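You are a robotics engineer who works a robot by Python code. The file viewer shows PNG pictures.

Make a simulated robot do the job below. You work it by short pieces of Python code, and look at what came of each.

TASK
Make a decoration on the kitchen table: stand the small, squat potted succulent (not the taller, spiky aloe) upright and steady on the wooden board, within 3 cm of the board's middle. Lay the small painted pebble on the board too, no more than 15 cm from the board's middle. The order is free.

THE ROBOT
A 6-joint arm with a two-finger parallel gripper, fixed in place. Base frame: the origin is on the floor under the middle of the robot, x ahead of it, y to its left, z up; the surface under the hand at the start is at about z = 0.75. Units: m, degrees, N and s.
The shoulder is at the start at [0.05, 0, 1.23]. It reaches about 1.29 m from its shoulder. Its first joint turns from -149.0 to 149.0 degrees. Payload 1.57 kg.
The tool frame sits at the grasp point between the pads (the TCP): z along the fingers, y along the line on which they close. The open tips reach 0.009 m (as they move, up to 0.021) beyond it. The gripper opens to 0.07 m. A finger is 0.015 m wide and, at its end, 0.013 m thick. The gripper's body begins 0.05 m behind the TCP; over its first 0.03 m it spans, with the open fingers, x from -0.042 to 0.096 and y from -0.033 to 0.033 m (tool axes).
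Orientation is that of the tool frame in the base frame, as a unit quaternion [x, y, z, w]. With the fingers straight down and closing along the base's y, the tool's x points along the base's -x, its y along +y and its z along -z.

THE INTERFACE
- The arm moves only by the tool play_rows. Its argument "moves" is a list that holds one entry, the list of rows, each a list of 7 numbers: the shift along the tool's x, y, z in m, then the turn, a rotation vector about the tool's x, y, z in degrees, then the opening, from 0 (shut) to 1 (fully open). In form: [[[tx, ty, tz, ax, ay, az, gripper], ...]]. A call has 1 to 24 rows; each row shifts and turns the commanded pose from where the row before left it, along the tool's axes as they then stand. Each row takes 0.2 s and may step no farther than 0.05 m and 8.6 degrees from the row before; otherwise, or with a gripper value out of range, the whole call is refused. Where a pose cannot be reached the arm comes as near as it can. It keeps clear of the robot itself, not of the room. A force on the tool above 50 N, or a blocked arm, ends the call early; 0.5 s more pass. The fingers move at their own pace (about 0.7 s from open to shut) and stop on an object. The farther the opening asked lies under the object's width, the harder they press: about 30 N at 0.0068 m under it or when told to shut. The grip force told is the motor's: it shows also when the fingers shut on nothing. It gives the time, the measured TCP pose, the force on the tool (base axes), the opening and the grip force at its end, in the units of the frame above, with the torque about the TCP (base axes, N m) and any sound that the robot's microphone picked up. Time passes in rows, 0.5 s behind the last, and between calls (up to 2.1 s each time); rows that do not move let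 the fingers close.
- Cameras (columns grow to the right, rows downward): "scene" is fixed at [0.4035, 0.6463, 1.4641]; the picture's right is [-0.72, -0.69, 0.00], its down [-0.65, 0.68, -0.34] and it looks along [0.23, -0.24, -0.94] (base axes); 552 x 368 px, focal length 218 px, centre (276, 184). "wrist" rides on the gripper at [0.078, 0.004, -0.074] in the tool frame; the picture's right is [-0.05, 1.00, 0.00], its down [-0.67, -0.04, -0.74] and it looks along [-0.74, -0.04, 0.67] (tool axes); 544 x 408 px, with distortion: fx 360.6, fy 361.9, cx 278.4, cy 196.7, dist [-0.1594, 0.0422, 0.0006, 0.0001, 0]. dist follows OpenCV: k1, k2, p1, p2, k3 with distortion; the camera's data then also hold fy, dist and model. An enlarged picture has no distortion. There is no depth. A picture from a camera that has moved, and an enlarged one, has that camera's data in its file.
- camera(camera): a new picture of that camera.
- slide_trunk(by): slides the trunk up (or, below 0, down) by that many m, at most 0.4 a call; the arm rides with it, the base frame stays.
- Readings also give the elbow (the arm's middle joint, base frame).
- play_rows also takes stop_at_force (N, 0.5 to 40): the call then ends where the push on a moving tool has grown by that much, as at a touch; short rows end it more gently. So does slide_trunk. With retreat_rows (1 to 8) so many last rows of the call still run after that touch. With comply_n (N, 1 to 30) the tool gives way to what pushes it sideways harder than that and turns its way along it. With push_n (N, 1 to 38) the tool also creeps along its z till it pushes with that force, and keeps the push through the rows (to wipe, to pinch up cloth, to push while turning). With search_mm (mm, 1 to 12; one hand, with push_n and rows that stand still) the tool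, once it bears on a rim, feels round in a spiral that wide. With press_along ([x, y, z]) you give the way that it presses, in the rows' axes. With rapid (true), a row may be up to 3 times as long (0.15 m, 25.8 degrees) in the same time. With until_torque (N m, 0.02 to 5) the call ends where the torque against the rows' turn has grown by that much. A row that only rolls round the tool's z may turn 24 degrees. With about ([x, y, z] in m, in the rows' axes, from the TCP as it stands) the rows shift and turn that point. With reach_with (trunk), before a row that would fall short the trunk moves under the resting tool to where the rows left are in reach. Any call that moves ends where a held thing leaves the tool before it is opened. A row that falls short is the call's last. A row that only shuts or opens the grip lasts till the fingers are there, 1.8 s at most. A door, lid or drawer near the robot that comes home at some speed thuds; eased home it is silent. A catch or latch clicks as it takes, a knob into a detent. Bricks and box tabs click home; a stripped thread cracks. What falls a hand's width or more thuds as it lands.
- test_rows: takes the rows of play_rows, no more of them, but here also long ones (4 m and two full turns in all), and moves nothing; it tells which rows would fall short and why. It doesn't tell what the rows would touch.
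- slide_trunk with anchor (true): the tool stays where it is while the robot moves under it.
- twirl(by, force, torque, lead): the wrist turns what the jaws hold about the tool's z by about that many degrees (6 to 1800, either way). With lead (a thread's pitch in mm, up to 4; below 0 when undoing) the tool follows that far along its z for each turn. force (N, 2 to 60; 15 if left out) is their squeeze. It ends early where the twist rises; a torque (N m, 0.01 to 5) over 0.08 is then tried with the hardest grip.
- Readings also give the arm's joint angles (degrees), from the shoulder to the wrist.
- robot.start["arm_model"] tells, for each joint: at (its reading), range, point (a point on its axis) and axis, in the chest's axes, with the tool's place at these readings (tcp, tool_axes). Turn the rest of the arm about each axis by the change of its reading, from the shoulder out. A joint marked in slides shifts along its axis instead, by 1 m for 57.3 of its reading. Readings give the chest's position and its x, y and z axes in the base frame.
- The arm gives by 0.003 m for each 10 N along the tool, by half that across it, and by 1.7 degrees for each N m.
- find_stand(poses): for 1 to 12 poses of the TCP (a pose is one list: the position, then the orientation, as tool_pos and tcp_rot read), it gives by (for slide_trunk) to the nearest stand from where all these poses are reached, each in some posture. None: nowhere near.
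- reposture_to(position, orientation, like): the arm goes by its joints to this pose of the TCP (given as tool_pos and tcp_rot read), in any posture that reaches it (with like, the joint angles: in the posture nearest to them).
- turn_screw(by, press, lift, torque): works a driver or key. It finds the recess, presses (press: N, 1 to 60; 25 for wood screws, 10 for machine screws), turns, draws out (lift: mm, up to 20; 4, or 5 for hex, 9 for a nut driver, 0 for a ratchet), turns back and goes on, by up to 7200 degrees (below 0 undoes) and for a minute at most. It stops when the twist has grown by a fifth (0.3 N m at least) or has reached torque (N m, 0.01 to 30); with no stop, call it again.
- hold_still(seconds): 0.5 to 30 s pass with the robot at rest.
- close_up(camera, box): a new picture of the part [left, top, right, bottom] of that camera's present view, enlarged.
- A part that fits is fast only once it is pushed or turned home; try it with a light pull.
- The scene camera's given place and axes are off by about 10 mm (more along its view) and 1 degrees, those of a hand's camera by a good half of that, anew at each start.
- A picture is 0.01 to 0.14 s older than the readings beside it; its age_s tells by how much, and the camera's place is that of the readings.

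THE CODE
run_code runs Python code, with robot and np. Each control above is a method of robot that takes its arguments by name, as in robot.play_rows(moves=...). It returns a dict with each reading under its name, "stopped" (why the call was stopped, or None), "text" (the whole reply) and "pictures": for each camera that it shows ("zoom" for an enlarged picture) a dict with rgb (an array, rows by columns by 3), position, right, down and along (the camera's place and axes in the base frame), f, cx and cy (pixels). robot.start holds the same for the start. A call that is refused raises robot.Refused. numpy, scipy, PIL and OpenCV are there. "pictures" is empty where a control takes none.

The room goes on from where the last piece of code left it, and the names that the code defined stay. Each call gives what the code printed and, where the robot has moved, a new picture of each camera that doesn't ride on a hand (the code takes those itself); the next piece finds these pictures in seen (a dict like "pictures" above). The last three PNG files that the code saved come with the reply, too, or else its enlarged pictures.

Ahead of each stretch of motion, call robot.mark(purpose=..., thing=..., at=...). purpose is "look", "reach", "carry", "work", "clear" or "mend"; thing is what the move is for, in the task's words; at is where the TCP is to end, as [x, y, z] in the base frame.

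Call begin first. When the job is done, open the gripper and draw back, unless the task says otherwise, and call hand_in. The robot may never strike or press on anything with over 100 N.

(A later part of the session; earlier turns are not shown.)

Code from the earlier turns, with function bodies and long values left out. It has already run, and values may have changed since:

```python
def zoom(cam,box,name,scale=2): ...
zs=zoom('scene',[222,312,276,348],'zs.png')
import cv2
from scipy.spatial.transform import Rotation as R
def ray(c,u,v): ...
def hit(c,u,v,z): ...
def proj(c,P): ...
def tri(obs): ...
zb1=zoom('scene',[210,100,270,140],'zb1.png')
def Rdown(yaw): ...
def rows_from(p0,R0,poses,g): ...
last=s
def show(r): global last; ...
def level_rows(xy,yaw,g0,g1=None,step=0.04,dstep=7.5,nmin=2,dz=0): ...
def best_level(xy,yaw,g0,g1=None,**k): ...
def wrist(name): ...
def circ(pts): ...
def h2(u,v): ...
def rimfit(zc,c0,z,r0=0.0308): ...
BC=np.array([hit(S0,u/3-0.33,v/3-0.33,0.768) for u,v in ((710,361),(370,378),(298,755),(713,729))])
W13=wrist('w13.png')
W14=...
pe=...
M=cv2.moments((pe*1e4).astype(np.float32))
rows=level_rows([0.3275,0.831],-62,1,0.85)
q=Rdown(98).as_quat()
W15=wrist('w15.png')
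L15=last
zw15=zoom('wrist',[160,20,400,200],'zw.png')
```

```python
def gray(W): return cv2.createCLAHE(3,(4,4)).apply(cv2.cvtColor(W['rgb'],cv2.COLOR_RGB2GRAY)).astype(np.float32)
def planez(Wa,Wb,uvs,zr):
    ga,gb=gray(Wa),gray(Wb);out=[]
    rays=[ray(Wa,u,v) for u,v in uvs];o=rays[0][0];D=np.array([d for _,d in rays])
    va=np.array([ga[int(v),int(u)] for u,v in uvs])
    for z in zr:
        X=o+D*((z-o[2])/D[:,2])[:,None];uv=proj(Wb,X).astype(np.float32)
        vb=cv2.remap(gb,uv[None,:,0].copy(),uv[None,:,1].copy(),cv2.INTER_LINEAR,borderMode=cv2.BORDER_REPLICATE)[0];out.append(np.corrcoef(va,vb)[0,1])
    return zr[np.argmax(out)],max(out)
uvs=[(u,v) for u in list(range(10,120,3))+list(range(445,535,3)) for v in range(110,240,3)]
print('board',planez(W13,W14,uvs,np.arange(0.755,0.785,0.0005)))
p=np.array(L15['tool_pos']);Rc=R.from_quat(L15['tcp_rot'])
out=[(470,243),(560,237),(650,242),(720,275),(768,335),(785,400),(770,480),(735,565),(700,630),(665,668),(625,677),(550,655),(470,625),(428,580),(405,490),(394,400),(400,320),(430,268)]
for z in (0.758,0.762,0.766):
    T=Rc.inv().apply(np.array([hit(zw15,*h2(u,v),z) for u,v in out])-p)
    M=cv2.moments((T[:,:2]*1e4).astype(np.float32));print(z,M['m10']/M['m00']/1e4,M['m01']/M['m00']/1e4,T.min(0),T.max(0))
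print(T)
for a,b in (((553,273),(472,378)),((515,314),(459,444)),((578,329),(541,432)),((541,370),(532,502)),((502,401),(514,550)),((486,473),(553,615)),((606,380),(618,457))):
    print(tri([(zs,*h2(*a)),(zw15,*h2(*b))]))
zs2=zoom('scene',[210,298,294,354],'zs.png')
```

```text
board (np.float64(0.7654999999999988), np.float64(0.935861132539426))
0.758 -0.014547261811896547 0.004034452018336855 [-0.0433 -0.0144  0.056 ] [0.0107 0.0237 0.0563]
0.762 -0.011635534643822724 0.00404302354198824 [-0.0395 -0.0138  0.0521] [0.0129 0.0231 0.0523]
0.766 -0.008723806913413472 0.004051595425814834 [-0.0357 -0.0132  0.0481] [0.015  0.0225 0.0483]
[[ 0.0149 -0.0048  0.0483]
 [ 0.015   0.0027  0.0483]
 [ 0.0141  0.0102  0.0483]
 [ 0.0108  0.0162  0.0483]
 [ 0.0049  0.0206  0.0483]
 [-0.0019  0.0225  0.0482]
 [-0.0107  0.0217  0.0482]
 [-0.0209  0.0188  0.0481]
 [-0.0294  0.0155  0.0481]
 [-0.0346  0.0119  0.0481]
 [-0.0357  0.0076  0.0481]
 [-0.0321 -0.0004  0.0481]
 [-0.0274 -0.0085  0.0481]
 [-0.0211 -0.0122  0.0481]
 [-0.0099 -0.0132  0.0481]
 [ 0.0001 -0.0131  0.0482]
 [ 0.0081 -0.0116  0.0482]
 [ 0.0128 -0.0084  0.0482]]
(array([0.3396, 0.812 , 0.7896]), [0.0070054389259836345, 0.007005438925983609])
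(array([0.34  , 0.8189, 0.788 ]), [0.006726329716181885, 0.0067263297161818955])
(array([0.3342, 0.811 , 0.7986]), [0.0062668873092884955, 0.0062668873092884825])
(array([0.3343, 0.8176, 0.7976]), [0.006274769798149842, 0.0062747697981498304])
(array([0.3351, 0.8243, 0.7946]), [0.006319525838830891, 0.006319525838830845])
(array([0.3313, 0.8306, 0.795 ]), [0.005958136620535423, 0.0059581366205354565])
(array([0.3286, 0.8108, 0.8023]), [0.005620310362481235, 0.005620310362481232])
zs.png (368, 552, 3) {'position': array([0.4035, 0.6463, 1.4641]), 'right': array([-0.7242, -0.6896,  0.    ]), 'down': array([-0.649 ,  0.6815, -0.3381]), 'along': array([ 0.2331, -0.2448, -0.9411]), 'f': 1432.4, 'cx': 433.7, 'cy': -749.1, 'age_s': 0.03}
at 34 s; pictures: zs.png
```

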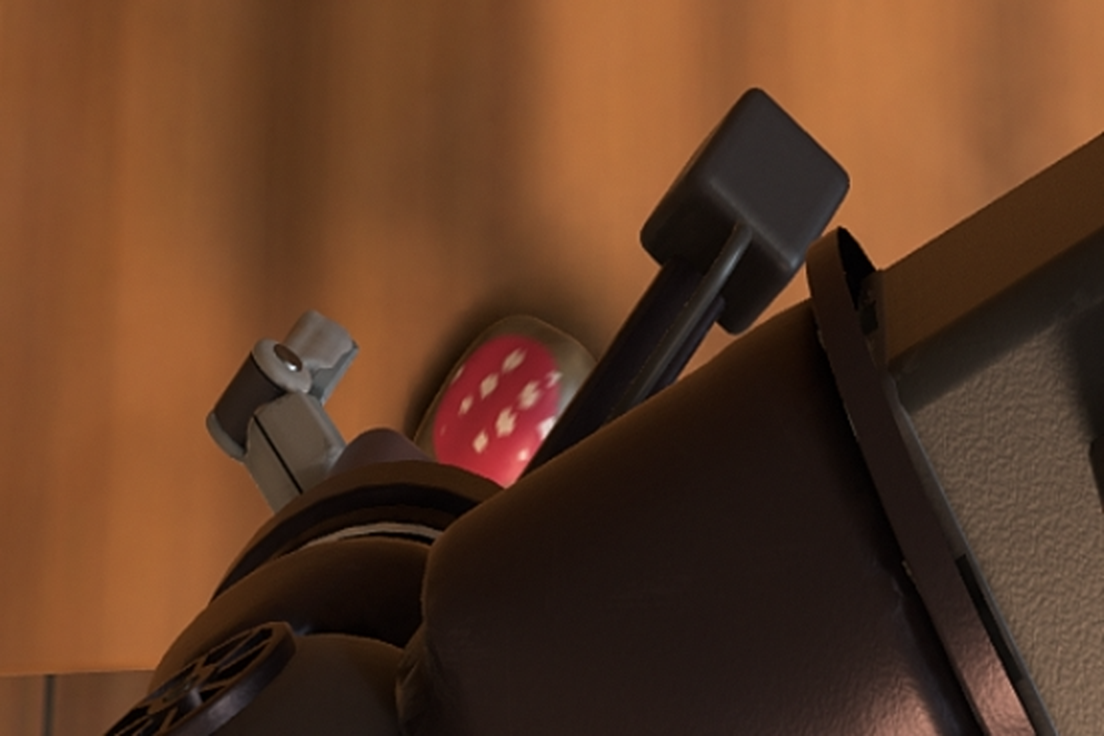

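```python
robot.mark(purpose='reach',thing='small painted pebble',at=[0.3235,0.8315,0.771])
show(robot.slide_trunk(by=-0.043))
W16=wrist('w16.png')
if last['stopped'] is None and np.linalg.norm(last['contact_force'])<3:
    show(robot.play_rows(moves=[[[-0.002,0.003,0,0,0,0,0.8],[0,0,0,0,0,0,0],[0,0,0,0,0,0,0]]]))
    W17=wrist('w17.png');L17=last
```

```text
time_s: 35.1 | tool_pos: [0.3261, 0.8309, 0.7716] | tcp_rot: [0.754, -0.657, 0.001, 0.002] | contact_force: [0.4, 0.1, 0.1] | moment: [-0.01, 0.01, 0.01] | grip_width: 0.0699 | gripper_force: 0.0 | joint angles: [-71.5, 0.0, 11.8, 10.9, 0.0, -90.2, -26.3] | chest position: [-0.0003, 0.0007, 0.9587]
time_s: 36.2 | tool_pos: [0.3236, 0.8312, 0.7725] | tcp_rot: [0.754, -0.657, 0.002, 0.001] | contact_force: [0.1, 0.4, 2.7] | mean force: [0.29, 0.0, 2.82] | moment: [0.02, -0.06, -0.02] | grip_width: 0.0375 | gripper_force: 30.2 | joint angles: [-71.8, 0.0, 11.8, 10.9, 0.0, -90.2, -26.1] | joints allow a turn about the tool's z of: [190.0, -140.0] | chest position: [-0.0003, 0.0005, 0.9588]
at 36 s; pictures: scene, w16.png, w17.png
```

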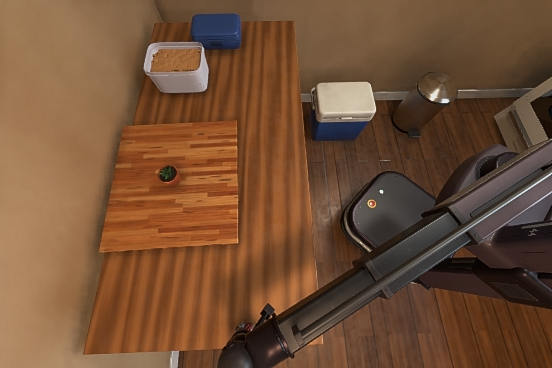

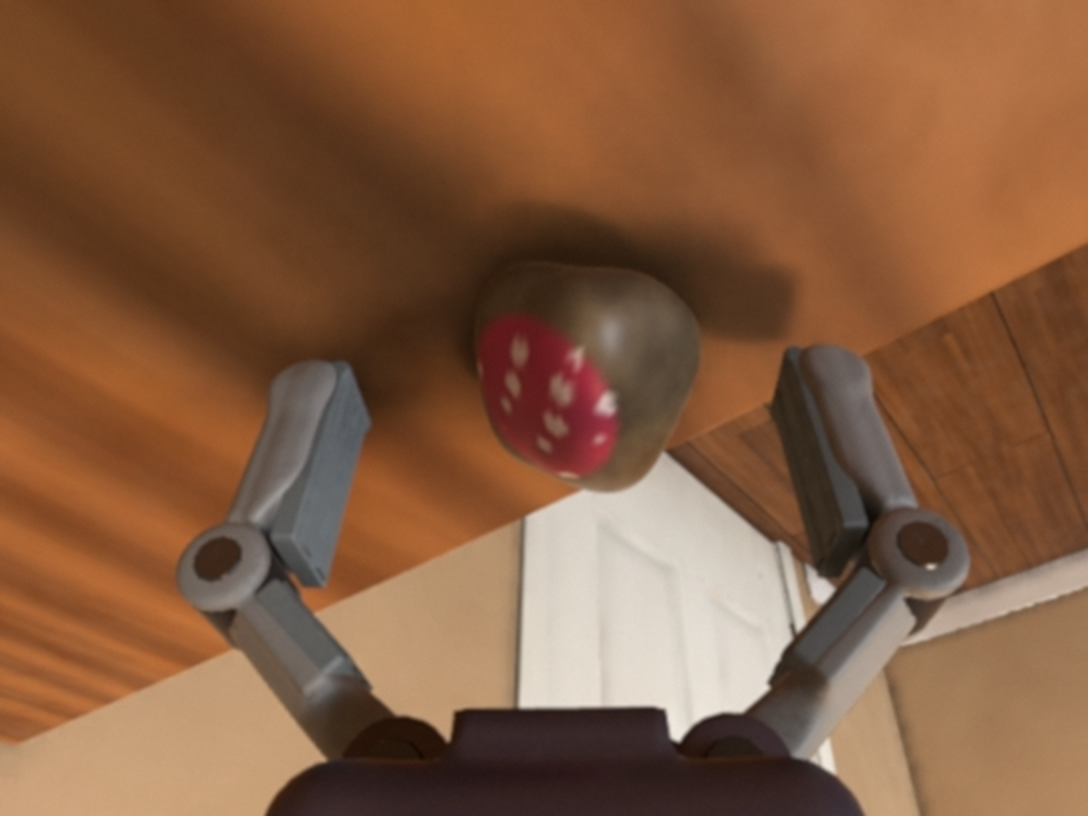

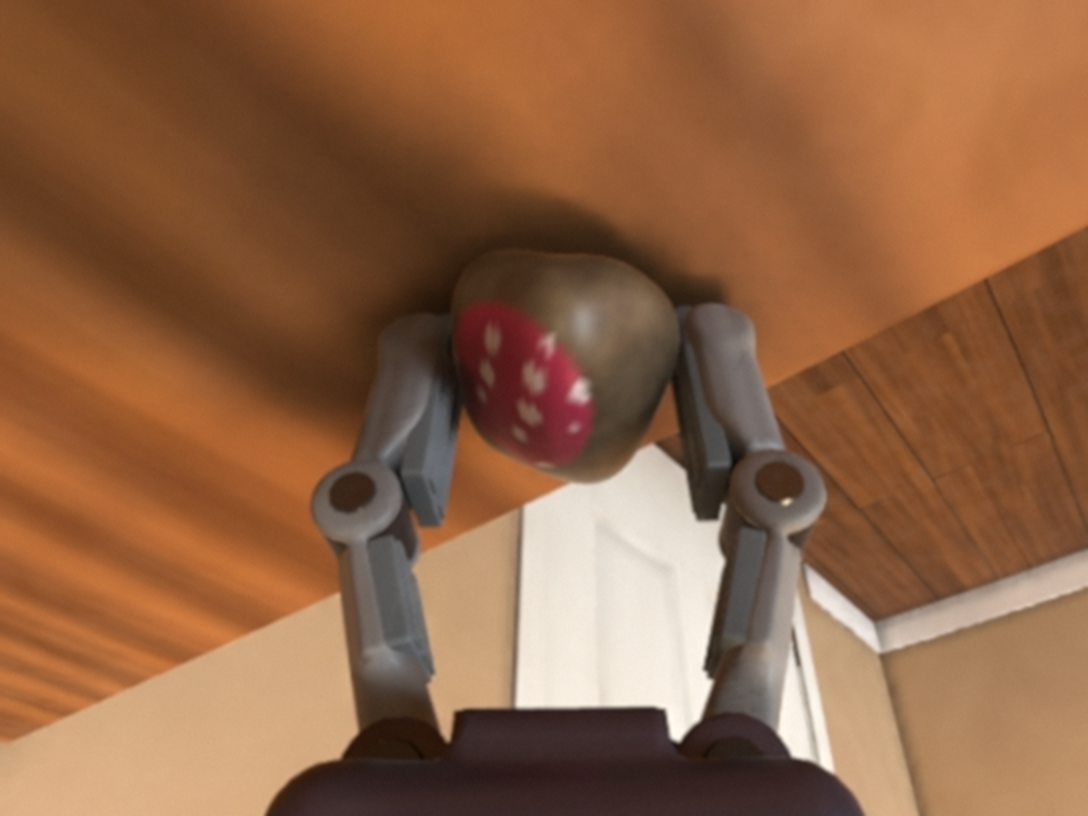

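```python
for n,a,b in (('spot',(472,378),(519,350)),('spot',(541,432),(562,389)),('spot',(532,502),(555,425)),('spot',(514,550),(544,445)),('spot',(618,457),(606,404)),('right',(785,400),(700,345)),('left',(394,380),(475,335))):
    X,e=tri([(zw15,*h2(*a)),(W16,*h2(*b))]);print(n,X,e[0],R.from_quat(L17['tcp_rot']).inv().apply(X-L17['tool_pos']))
uvs=[(u,v) for u in list(range(20,150,3))+list(range(420,530,3)) for v in range(80,125,2)]
print('table',planez(W16,W15,uvs,np.arange(0.735,0.765,0.0005)))
zz=zoom('wrist',[160,100,400,280],'zw.png')
```

```text
spot [0.3333 0.8236 0.7745] 0.0006452264297059311 [ 0.0089 -0.0086 -0.002 ]
spot [0.3274 0.8242 0.7808] 0.0005506311758707513 [ 0.0075 -0.0028 -0.0082]
spot [0.3277 0.8303 0.782 ] 0.0006502033245274791 [ 0.0015 -0.004  -0.0095]
spot [0.3288 0.8364 0.7809] 0.0006679043448173269 [-0.0044 -0.0059 -0.0084]
spot [0.3212 0.8254 0.7819] 0.0007292006214016305 [ 0.0055  0.0032 -0.0094]
right [0.304  0.8315 0.7626] 0.0007963271106485258 [-0.003   0.0194  0.0099]
left [0.3403 0.8306 0.7647] 0.0005709011638433254 [ 0.0028 -0.0164  0.0078]
table (np.float64(0.7539999999999979), np.float64(0.9688456604638886))
zw.png (410, 544, 3) {'position': array([0.3312, 0.7545, 0.8468]), 'right': array([-0.9965, -0.0834,  0.0029]), 'down': array([-0.0537,  0.6661,  0.7439]), 'along': array([-0.064 ,  0.7411, -0.6682]), 'f': 793.2, 'cx': 268.2, 'cy': 220.3, 'age_s': 0.031}
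at 36 s; pictures: zw.png
```

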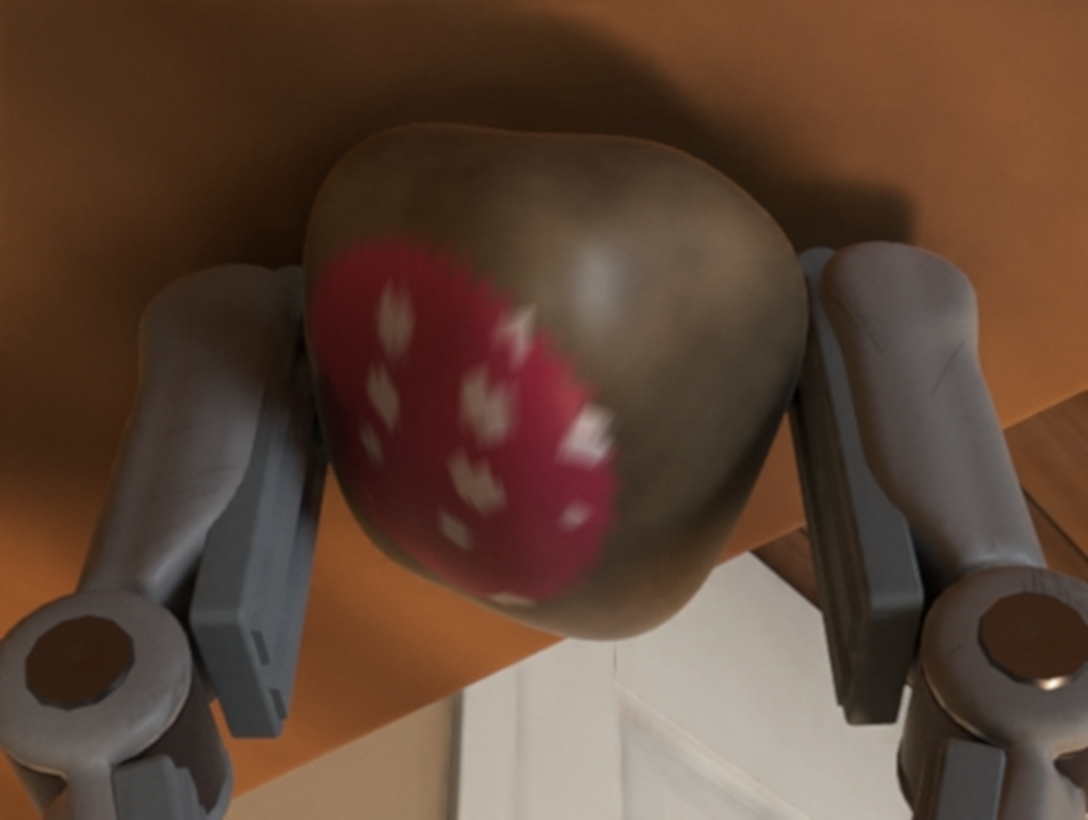

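```python
robot.mark(purpose='carry',thing='small painted pebble',at=[0.766,0.616,0.791])
show(robot.slide_trunk(by=0.047))
W18=wrist('w18.png')
if last['stopped'] is None and last['gripper_force']>25 and abs(last['grip_width']-0.0375)<0.001:
    show(robot.reposture_to(position=[0.766,0.616,0.8187],orientation=[float(x) for x in Rdown(47).as_quat()],like=[-40.7,0,13.8,12.8,0,-90,-6.3]))
    W19=wrist('w19.png')
```

```text
time_s: 37.4 | tool_pos: [0.3231, 0.833, 0.8189] | tcp_rot: [0.754, -0.657, 0.001, 0.002] | contact_force: [-0.5, 0.4, -1.9] | moment: [0.03, -0.01, -0.01] | grip_width: 0.0375 | gripper_force: 30.2 | joint angles: [-71.8, 0.0, 11.8, 10.9, 0.0, -90.2, -26.1] | chest position: [-0.0001, 0.0005, 1.0062]
time_s: 40.5 | tool_pos: [0.7654, 0.6156, 0.8184] | tcp_rot: [-0.399, 0.917, 0.001, 0.0] | contact_force: [0.0, 0.0, -0.5] | moment: [0.01, 0.03, 0.02] | grip_width: 0.0375 | gripper_force: 29.4 | joint angles: [-40.7, 0.0, 13.7, 12.9, 0.2, -89.9, -6.3] | chest position: [0.0, 0.0004, 1.0061]
at 41 s; pictures: scene, w18.png, w19.png
```

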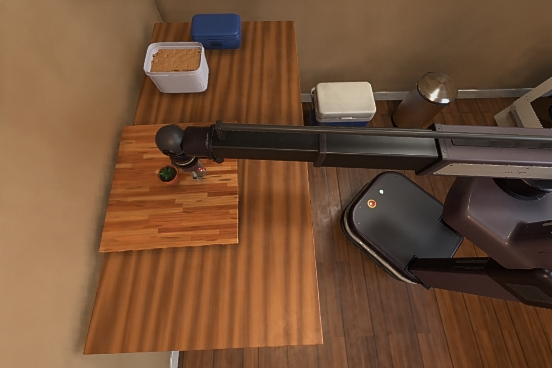

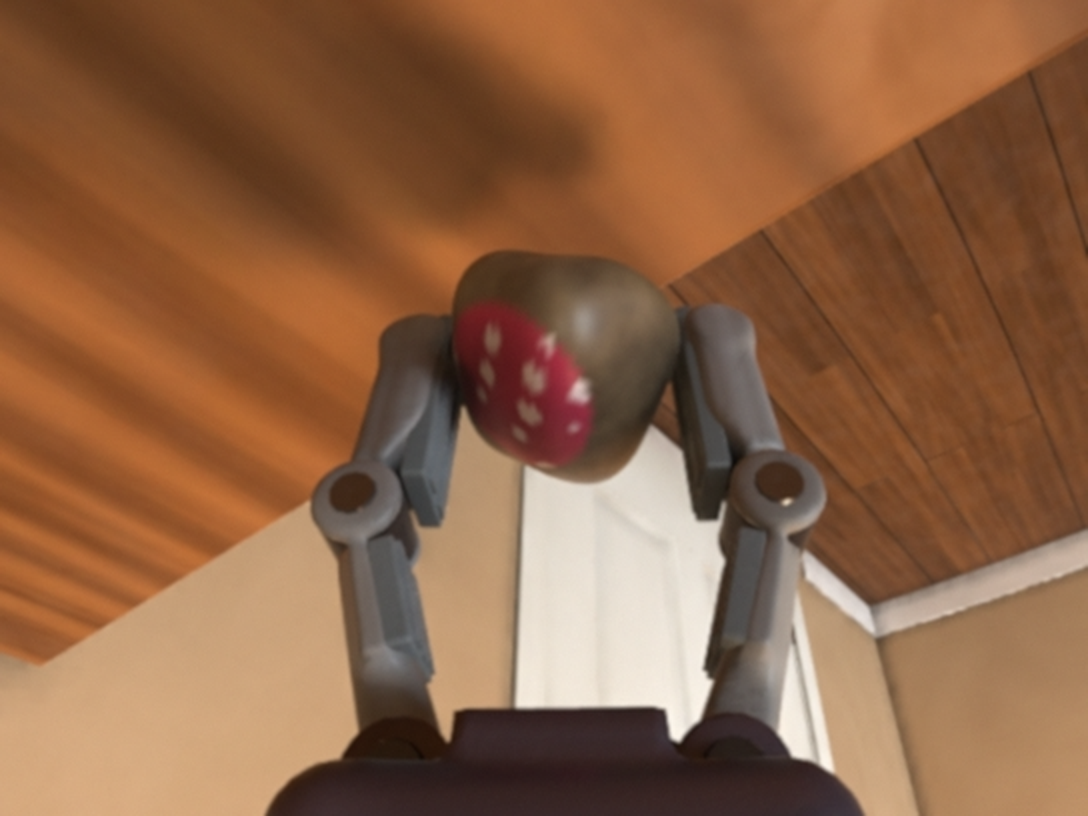

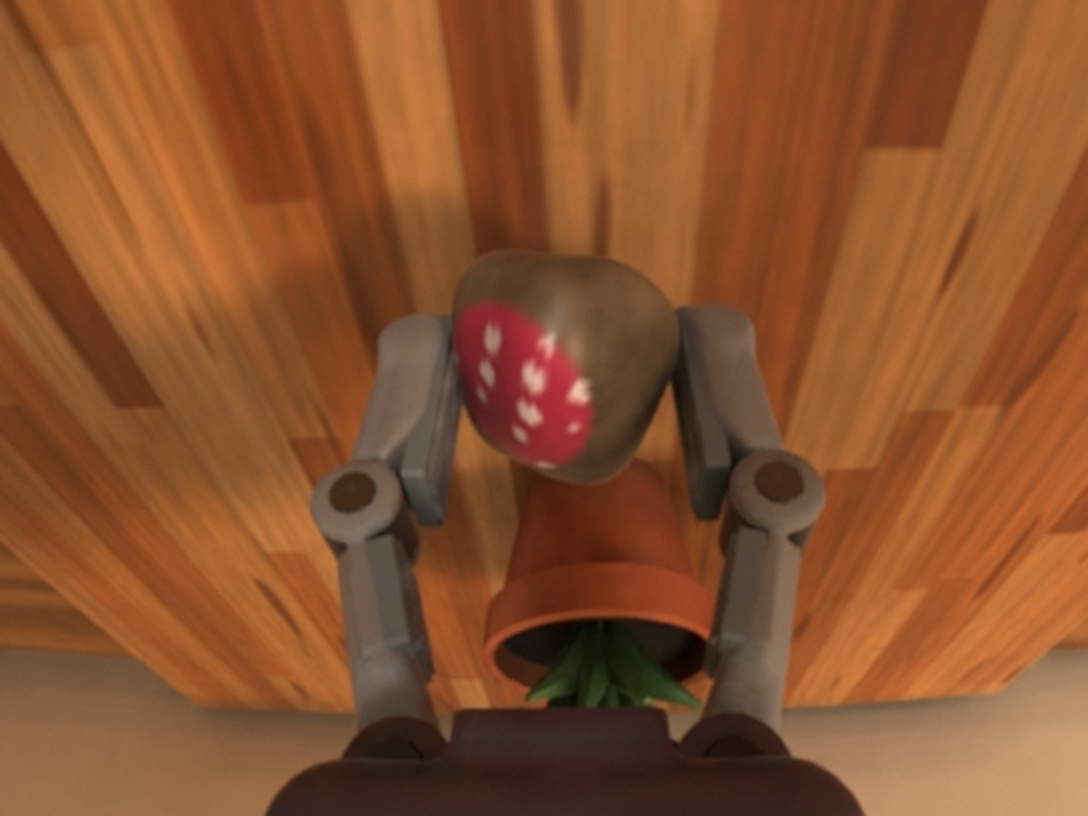

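```python
show(robot.slide_trunk(by=-0.033,stop_at_force=3.5))
W20=wrist('w20.png')
```

```text
time_s: 43.0 | tool_pos: [0.7662, 0.6166, 0.7919] | tcp_rot: [-0.399, 0.917, 0.001, 0.0] | contact_force: [-0.1, 0.0, 2.8] | moment: [-0.03, 0.03, 0.02] | grip_width: 0.0375 | gripper_force: 30.1 | joint angles: [-40.7, 0.0, 13.7, 12.9, 0.1, -89.9, -6.3] | chest position: [-0.0003, -0.0006, 0.9768] | stopped: the force on the tool changed by as much as was asked; the commanded pose is now the measured one
at 43 s; pictures: scene, w20.png
```

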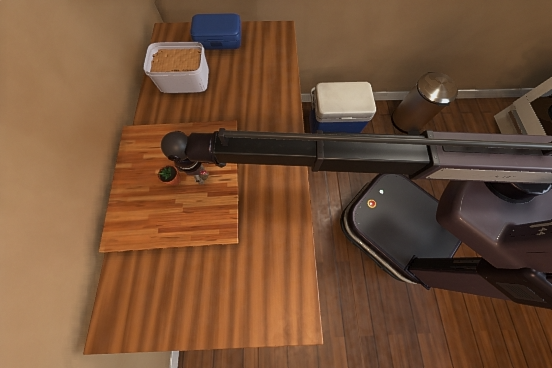

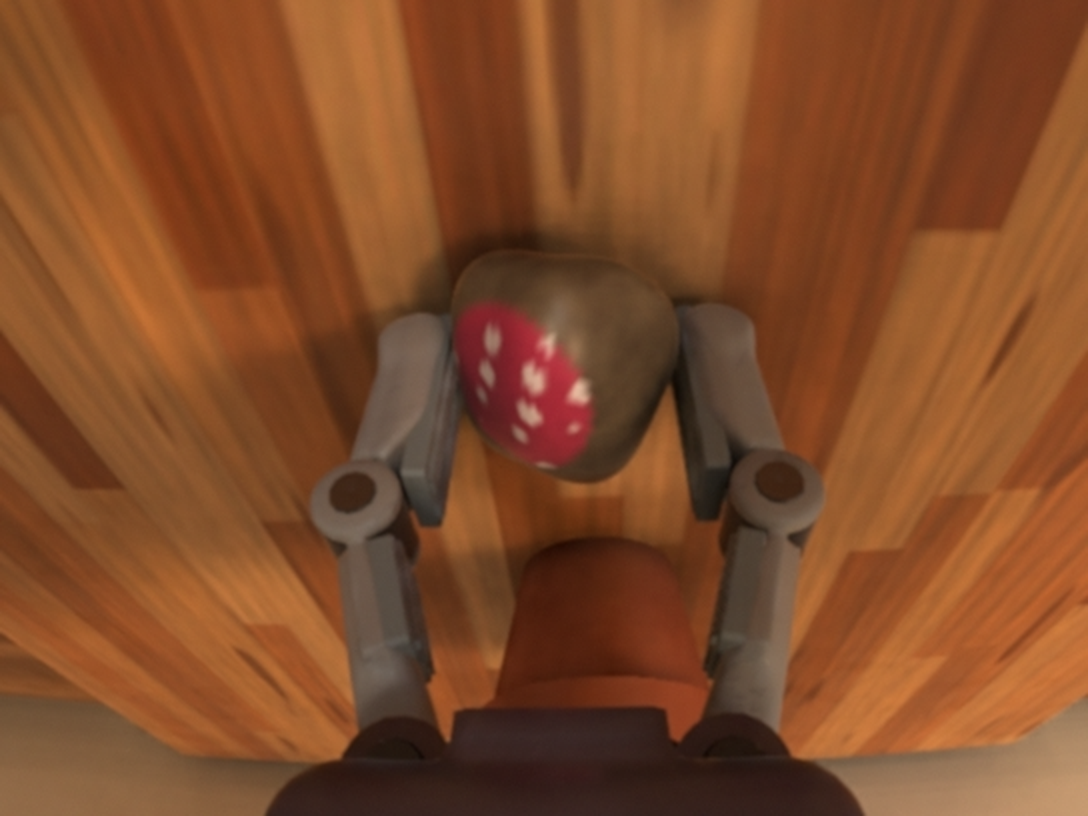

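```python
robot.mark(purpose='clear',thing='small painted pebble',at=[0.766,0.616,0.95])
show(robot.play_rows(moves=[[[0,0,0,0,0,0,1]]]))
if last['grip_width']>0.06:
    show(robot.slide_trunk(by=0.16))
W21=wrist('w21.png')
zb=zoom('scene',[75,112,291,256],'zb.png')
zc=zoom('scene',[145,150,223,202],'zc.png')
```

```text
time_s: 43.7 | tool_pos: [0.7661, 0.6167, 0.7917] | tcp_rot: [-0.399, 0.917, 0.001, 0.0] | contact_force: [0.4, 0.0, 0.8] | mean force: [-0.18, 0.11, 0.8] | moment: [0.02, -0.02, -0.01] | grip_width: 0.0697 | gripper_force: 0.0 | joint angles: [-40.7, 0.0, 13.7, 12.9, 0.1, -89.9, -6.3] | joints allow a turn about the tool's z of: [170.0, -160.0] | chest position: [-0.0001, -0.0004, 0.9768]
time_s: 46.1 | tool_pos: [0.7658, 0.6179, 0.9515] | tcp_rot: [-0.399, 0.917, 0.001, 0.0] | contact_force: [-0.7, -0.1, -1.1] | moment: [0.01, -0.02, 0.0] | grip_width: 0.0697 | gripper_force: 0.1 | joint angles: [-40.7, 0.0, 13.7, 12.9, 0.1, -89.9, -6.3] | chest position: [-0.0004, 0.0002, 1.138]
zb.png (368, 552, 3) {'position': array([0.4035, 0.6463, 1.4641]), 'right': array([-0.7242, -0.6896,  0.    ]), 'down': array([-0.649 ,  0.6815, -0.3381]), 'along': array([ 0.2331, -0.2448, -0.9411]), 'f': 557.0, 'cx': 513.7, 'cy': 184.0, 'age_s': 0.04}
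zc.png (368, 552, 3) {'position': array([0.4035, 0.6463, 1.4641]), 'right': array([-0.7242, -0.6896,  0.    ]), 'down': array([-0.649 ,  0.6815, -0.3381]), 'along': array([ 0.2331, -0.2448, -0.9411]), 'f': 1542.6, 'cx': 927.1, 'cy': 240.6, 'age_s': 0.04}
at 46 s; pictures: scene, w21.png, zb.png, zc.png
```

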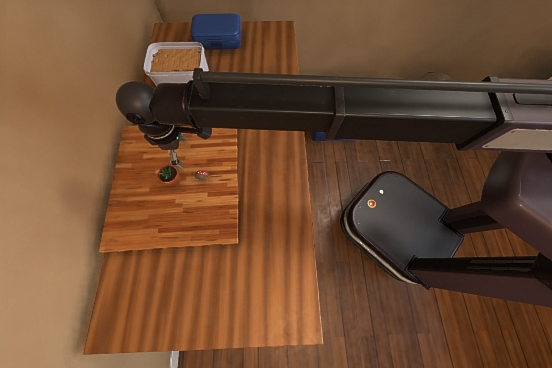

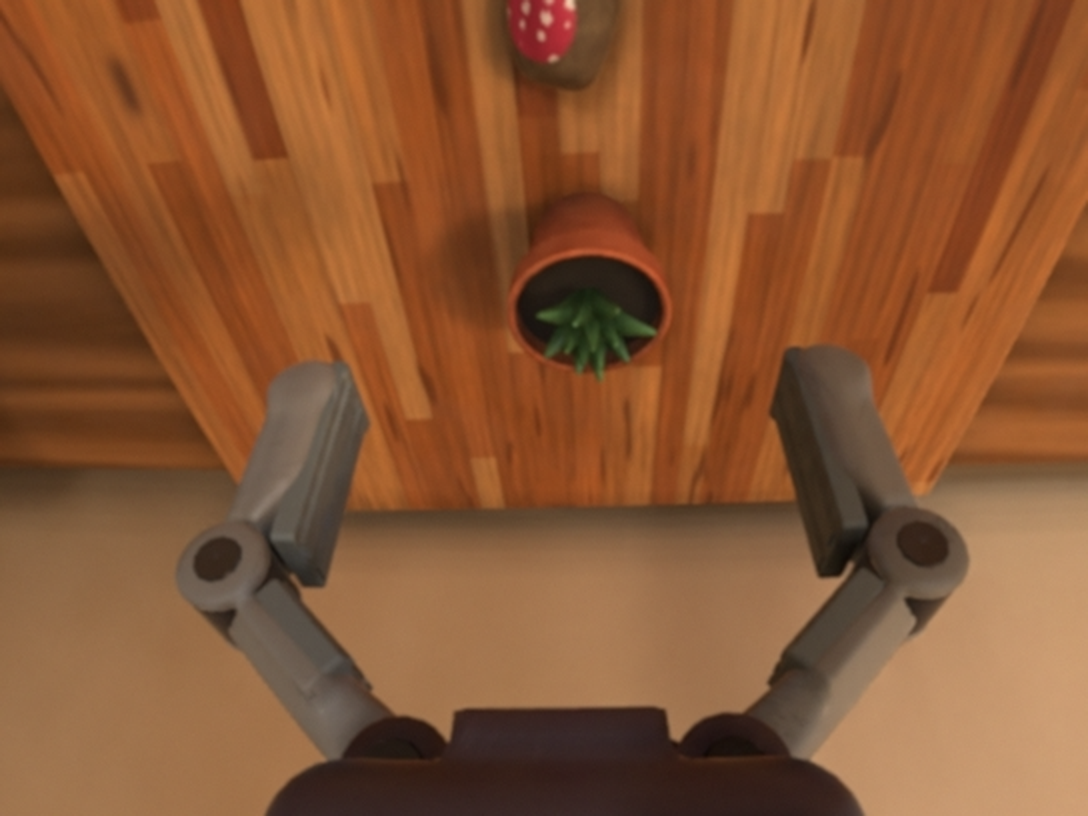

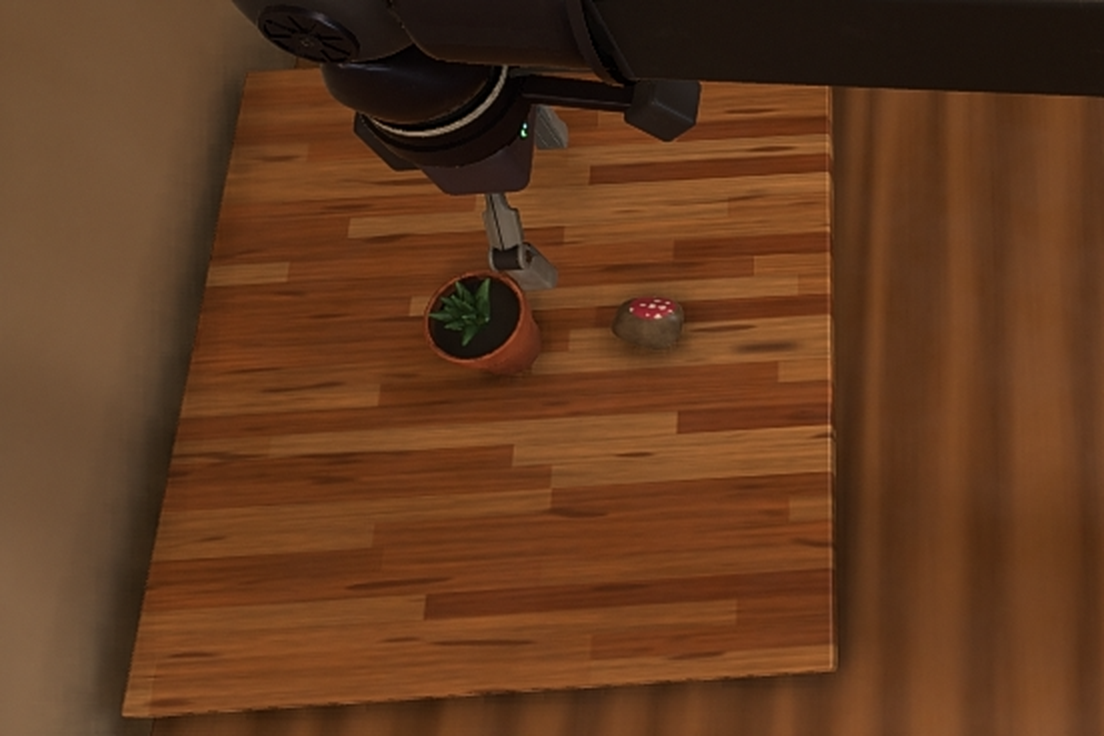

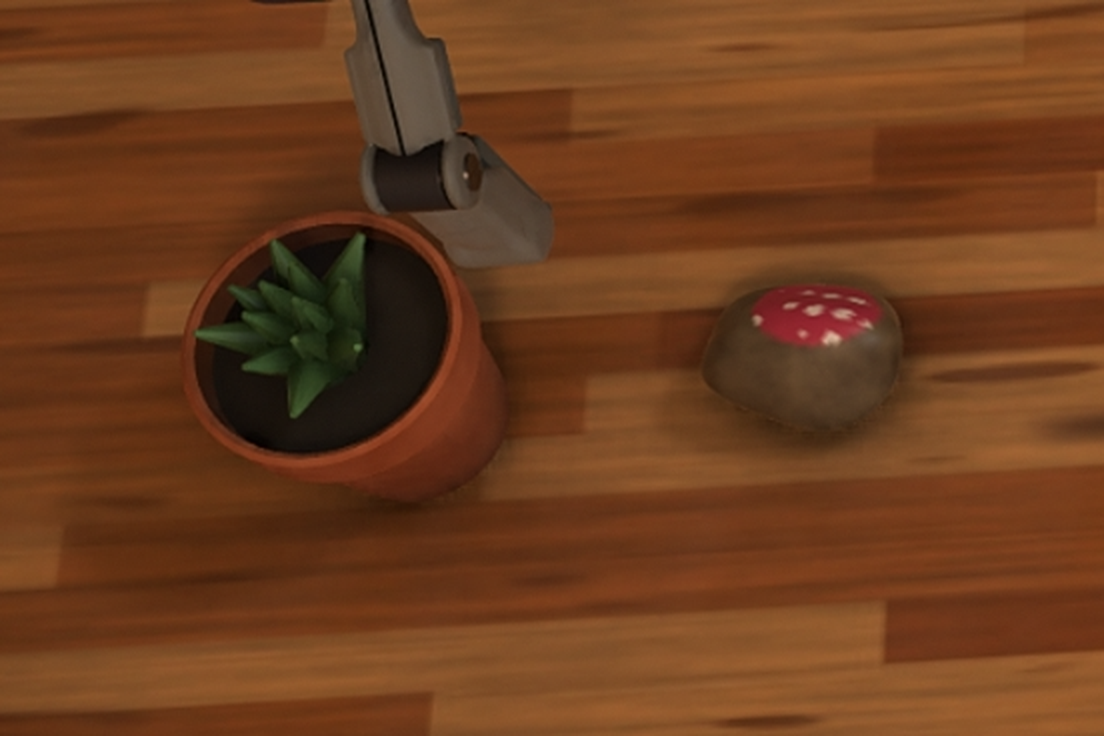

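```python
C=np.array([hit(zb,*h2(u,v),0.768) for u,v in ((247,72),(122,716),(834,668))]+[hit(zb1,*h2(497,375),0.768)]);mid=C.mean(0)
print('corners now',C,'at start',BC)
c,d,e=circ(np.array([hit(zc,*h2(u,v),0.821) for u,v in ((182,360),(205,290),(270,230),(340,211),(420,238),(462,315),(440,385),(380,445),(295,467),(210,430))]))
pb=hit(zc,*h2(803,357),0.783)
print('pot',c,d,np.linalg.norm(c-mid[:2]),'pebble',pb,np.linalg.norm(pb[:2]-mid[:2]))
```

```text
corners now [[1.1506 0.6931 0.768 ]
 [0.8156 0.9979 0.768 ]
 [0.5281 0.6857 0.768 ]
 [0.8598 0.3816 0.768 ]] at start [[0.8627 0.3822 0.768 ]
 [1.1523 0.6928 0.768 ]
 [0.8167 0.9962 0.768 ]
 [0.5295 0.6874 0.768 ]]
pot [0.8367 0.6921] 0.06188224180042814 0.0031493308883751027 pebble [0.7752 0.6189 0.783 ] 0.09483461926993669
at 46 s; pictures: none, as the robot has not moved
```

Request:
hand_in()

```text
Handed in.
```

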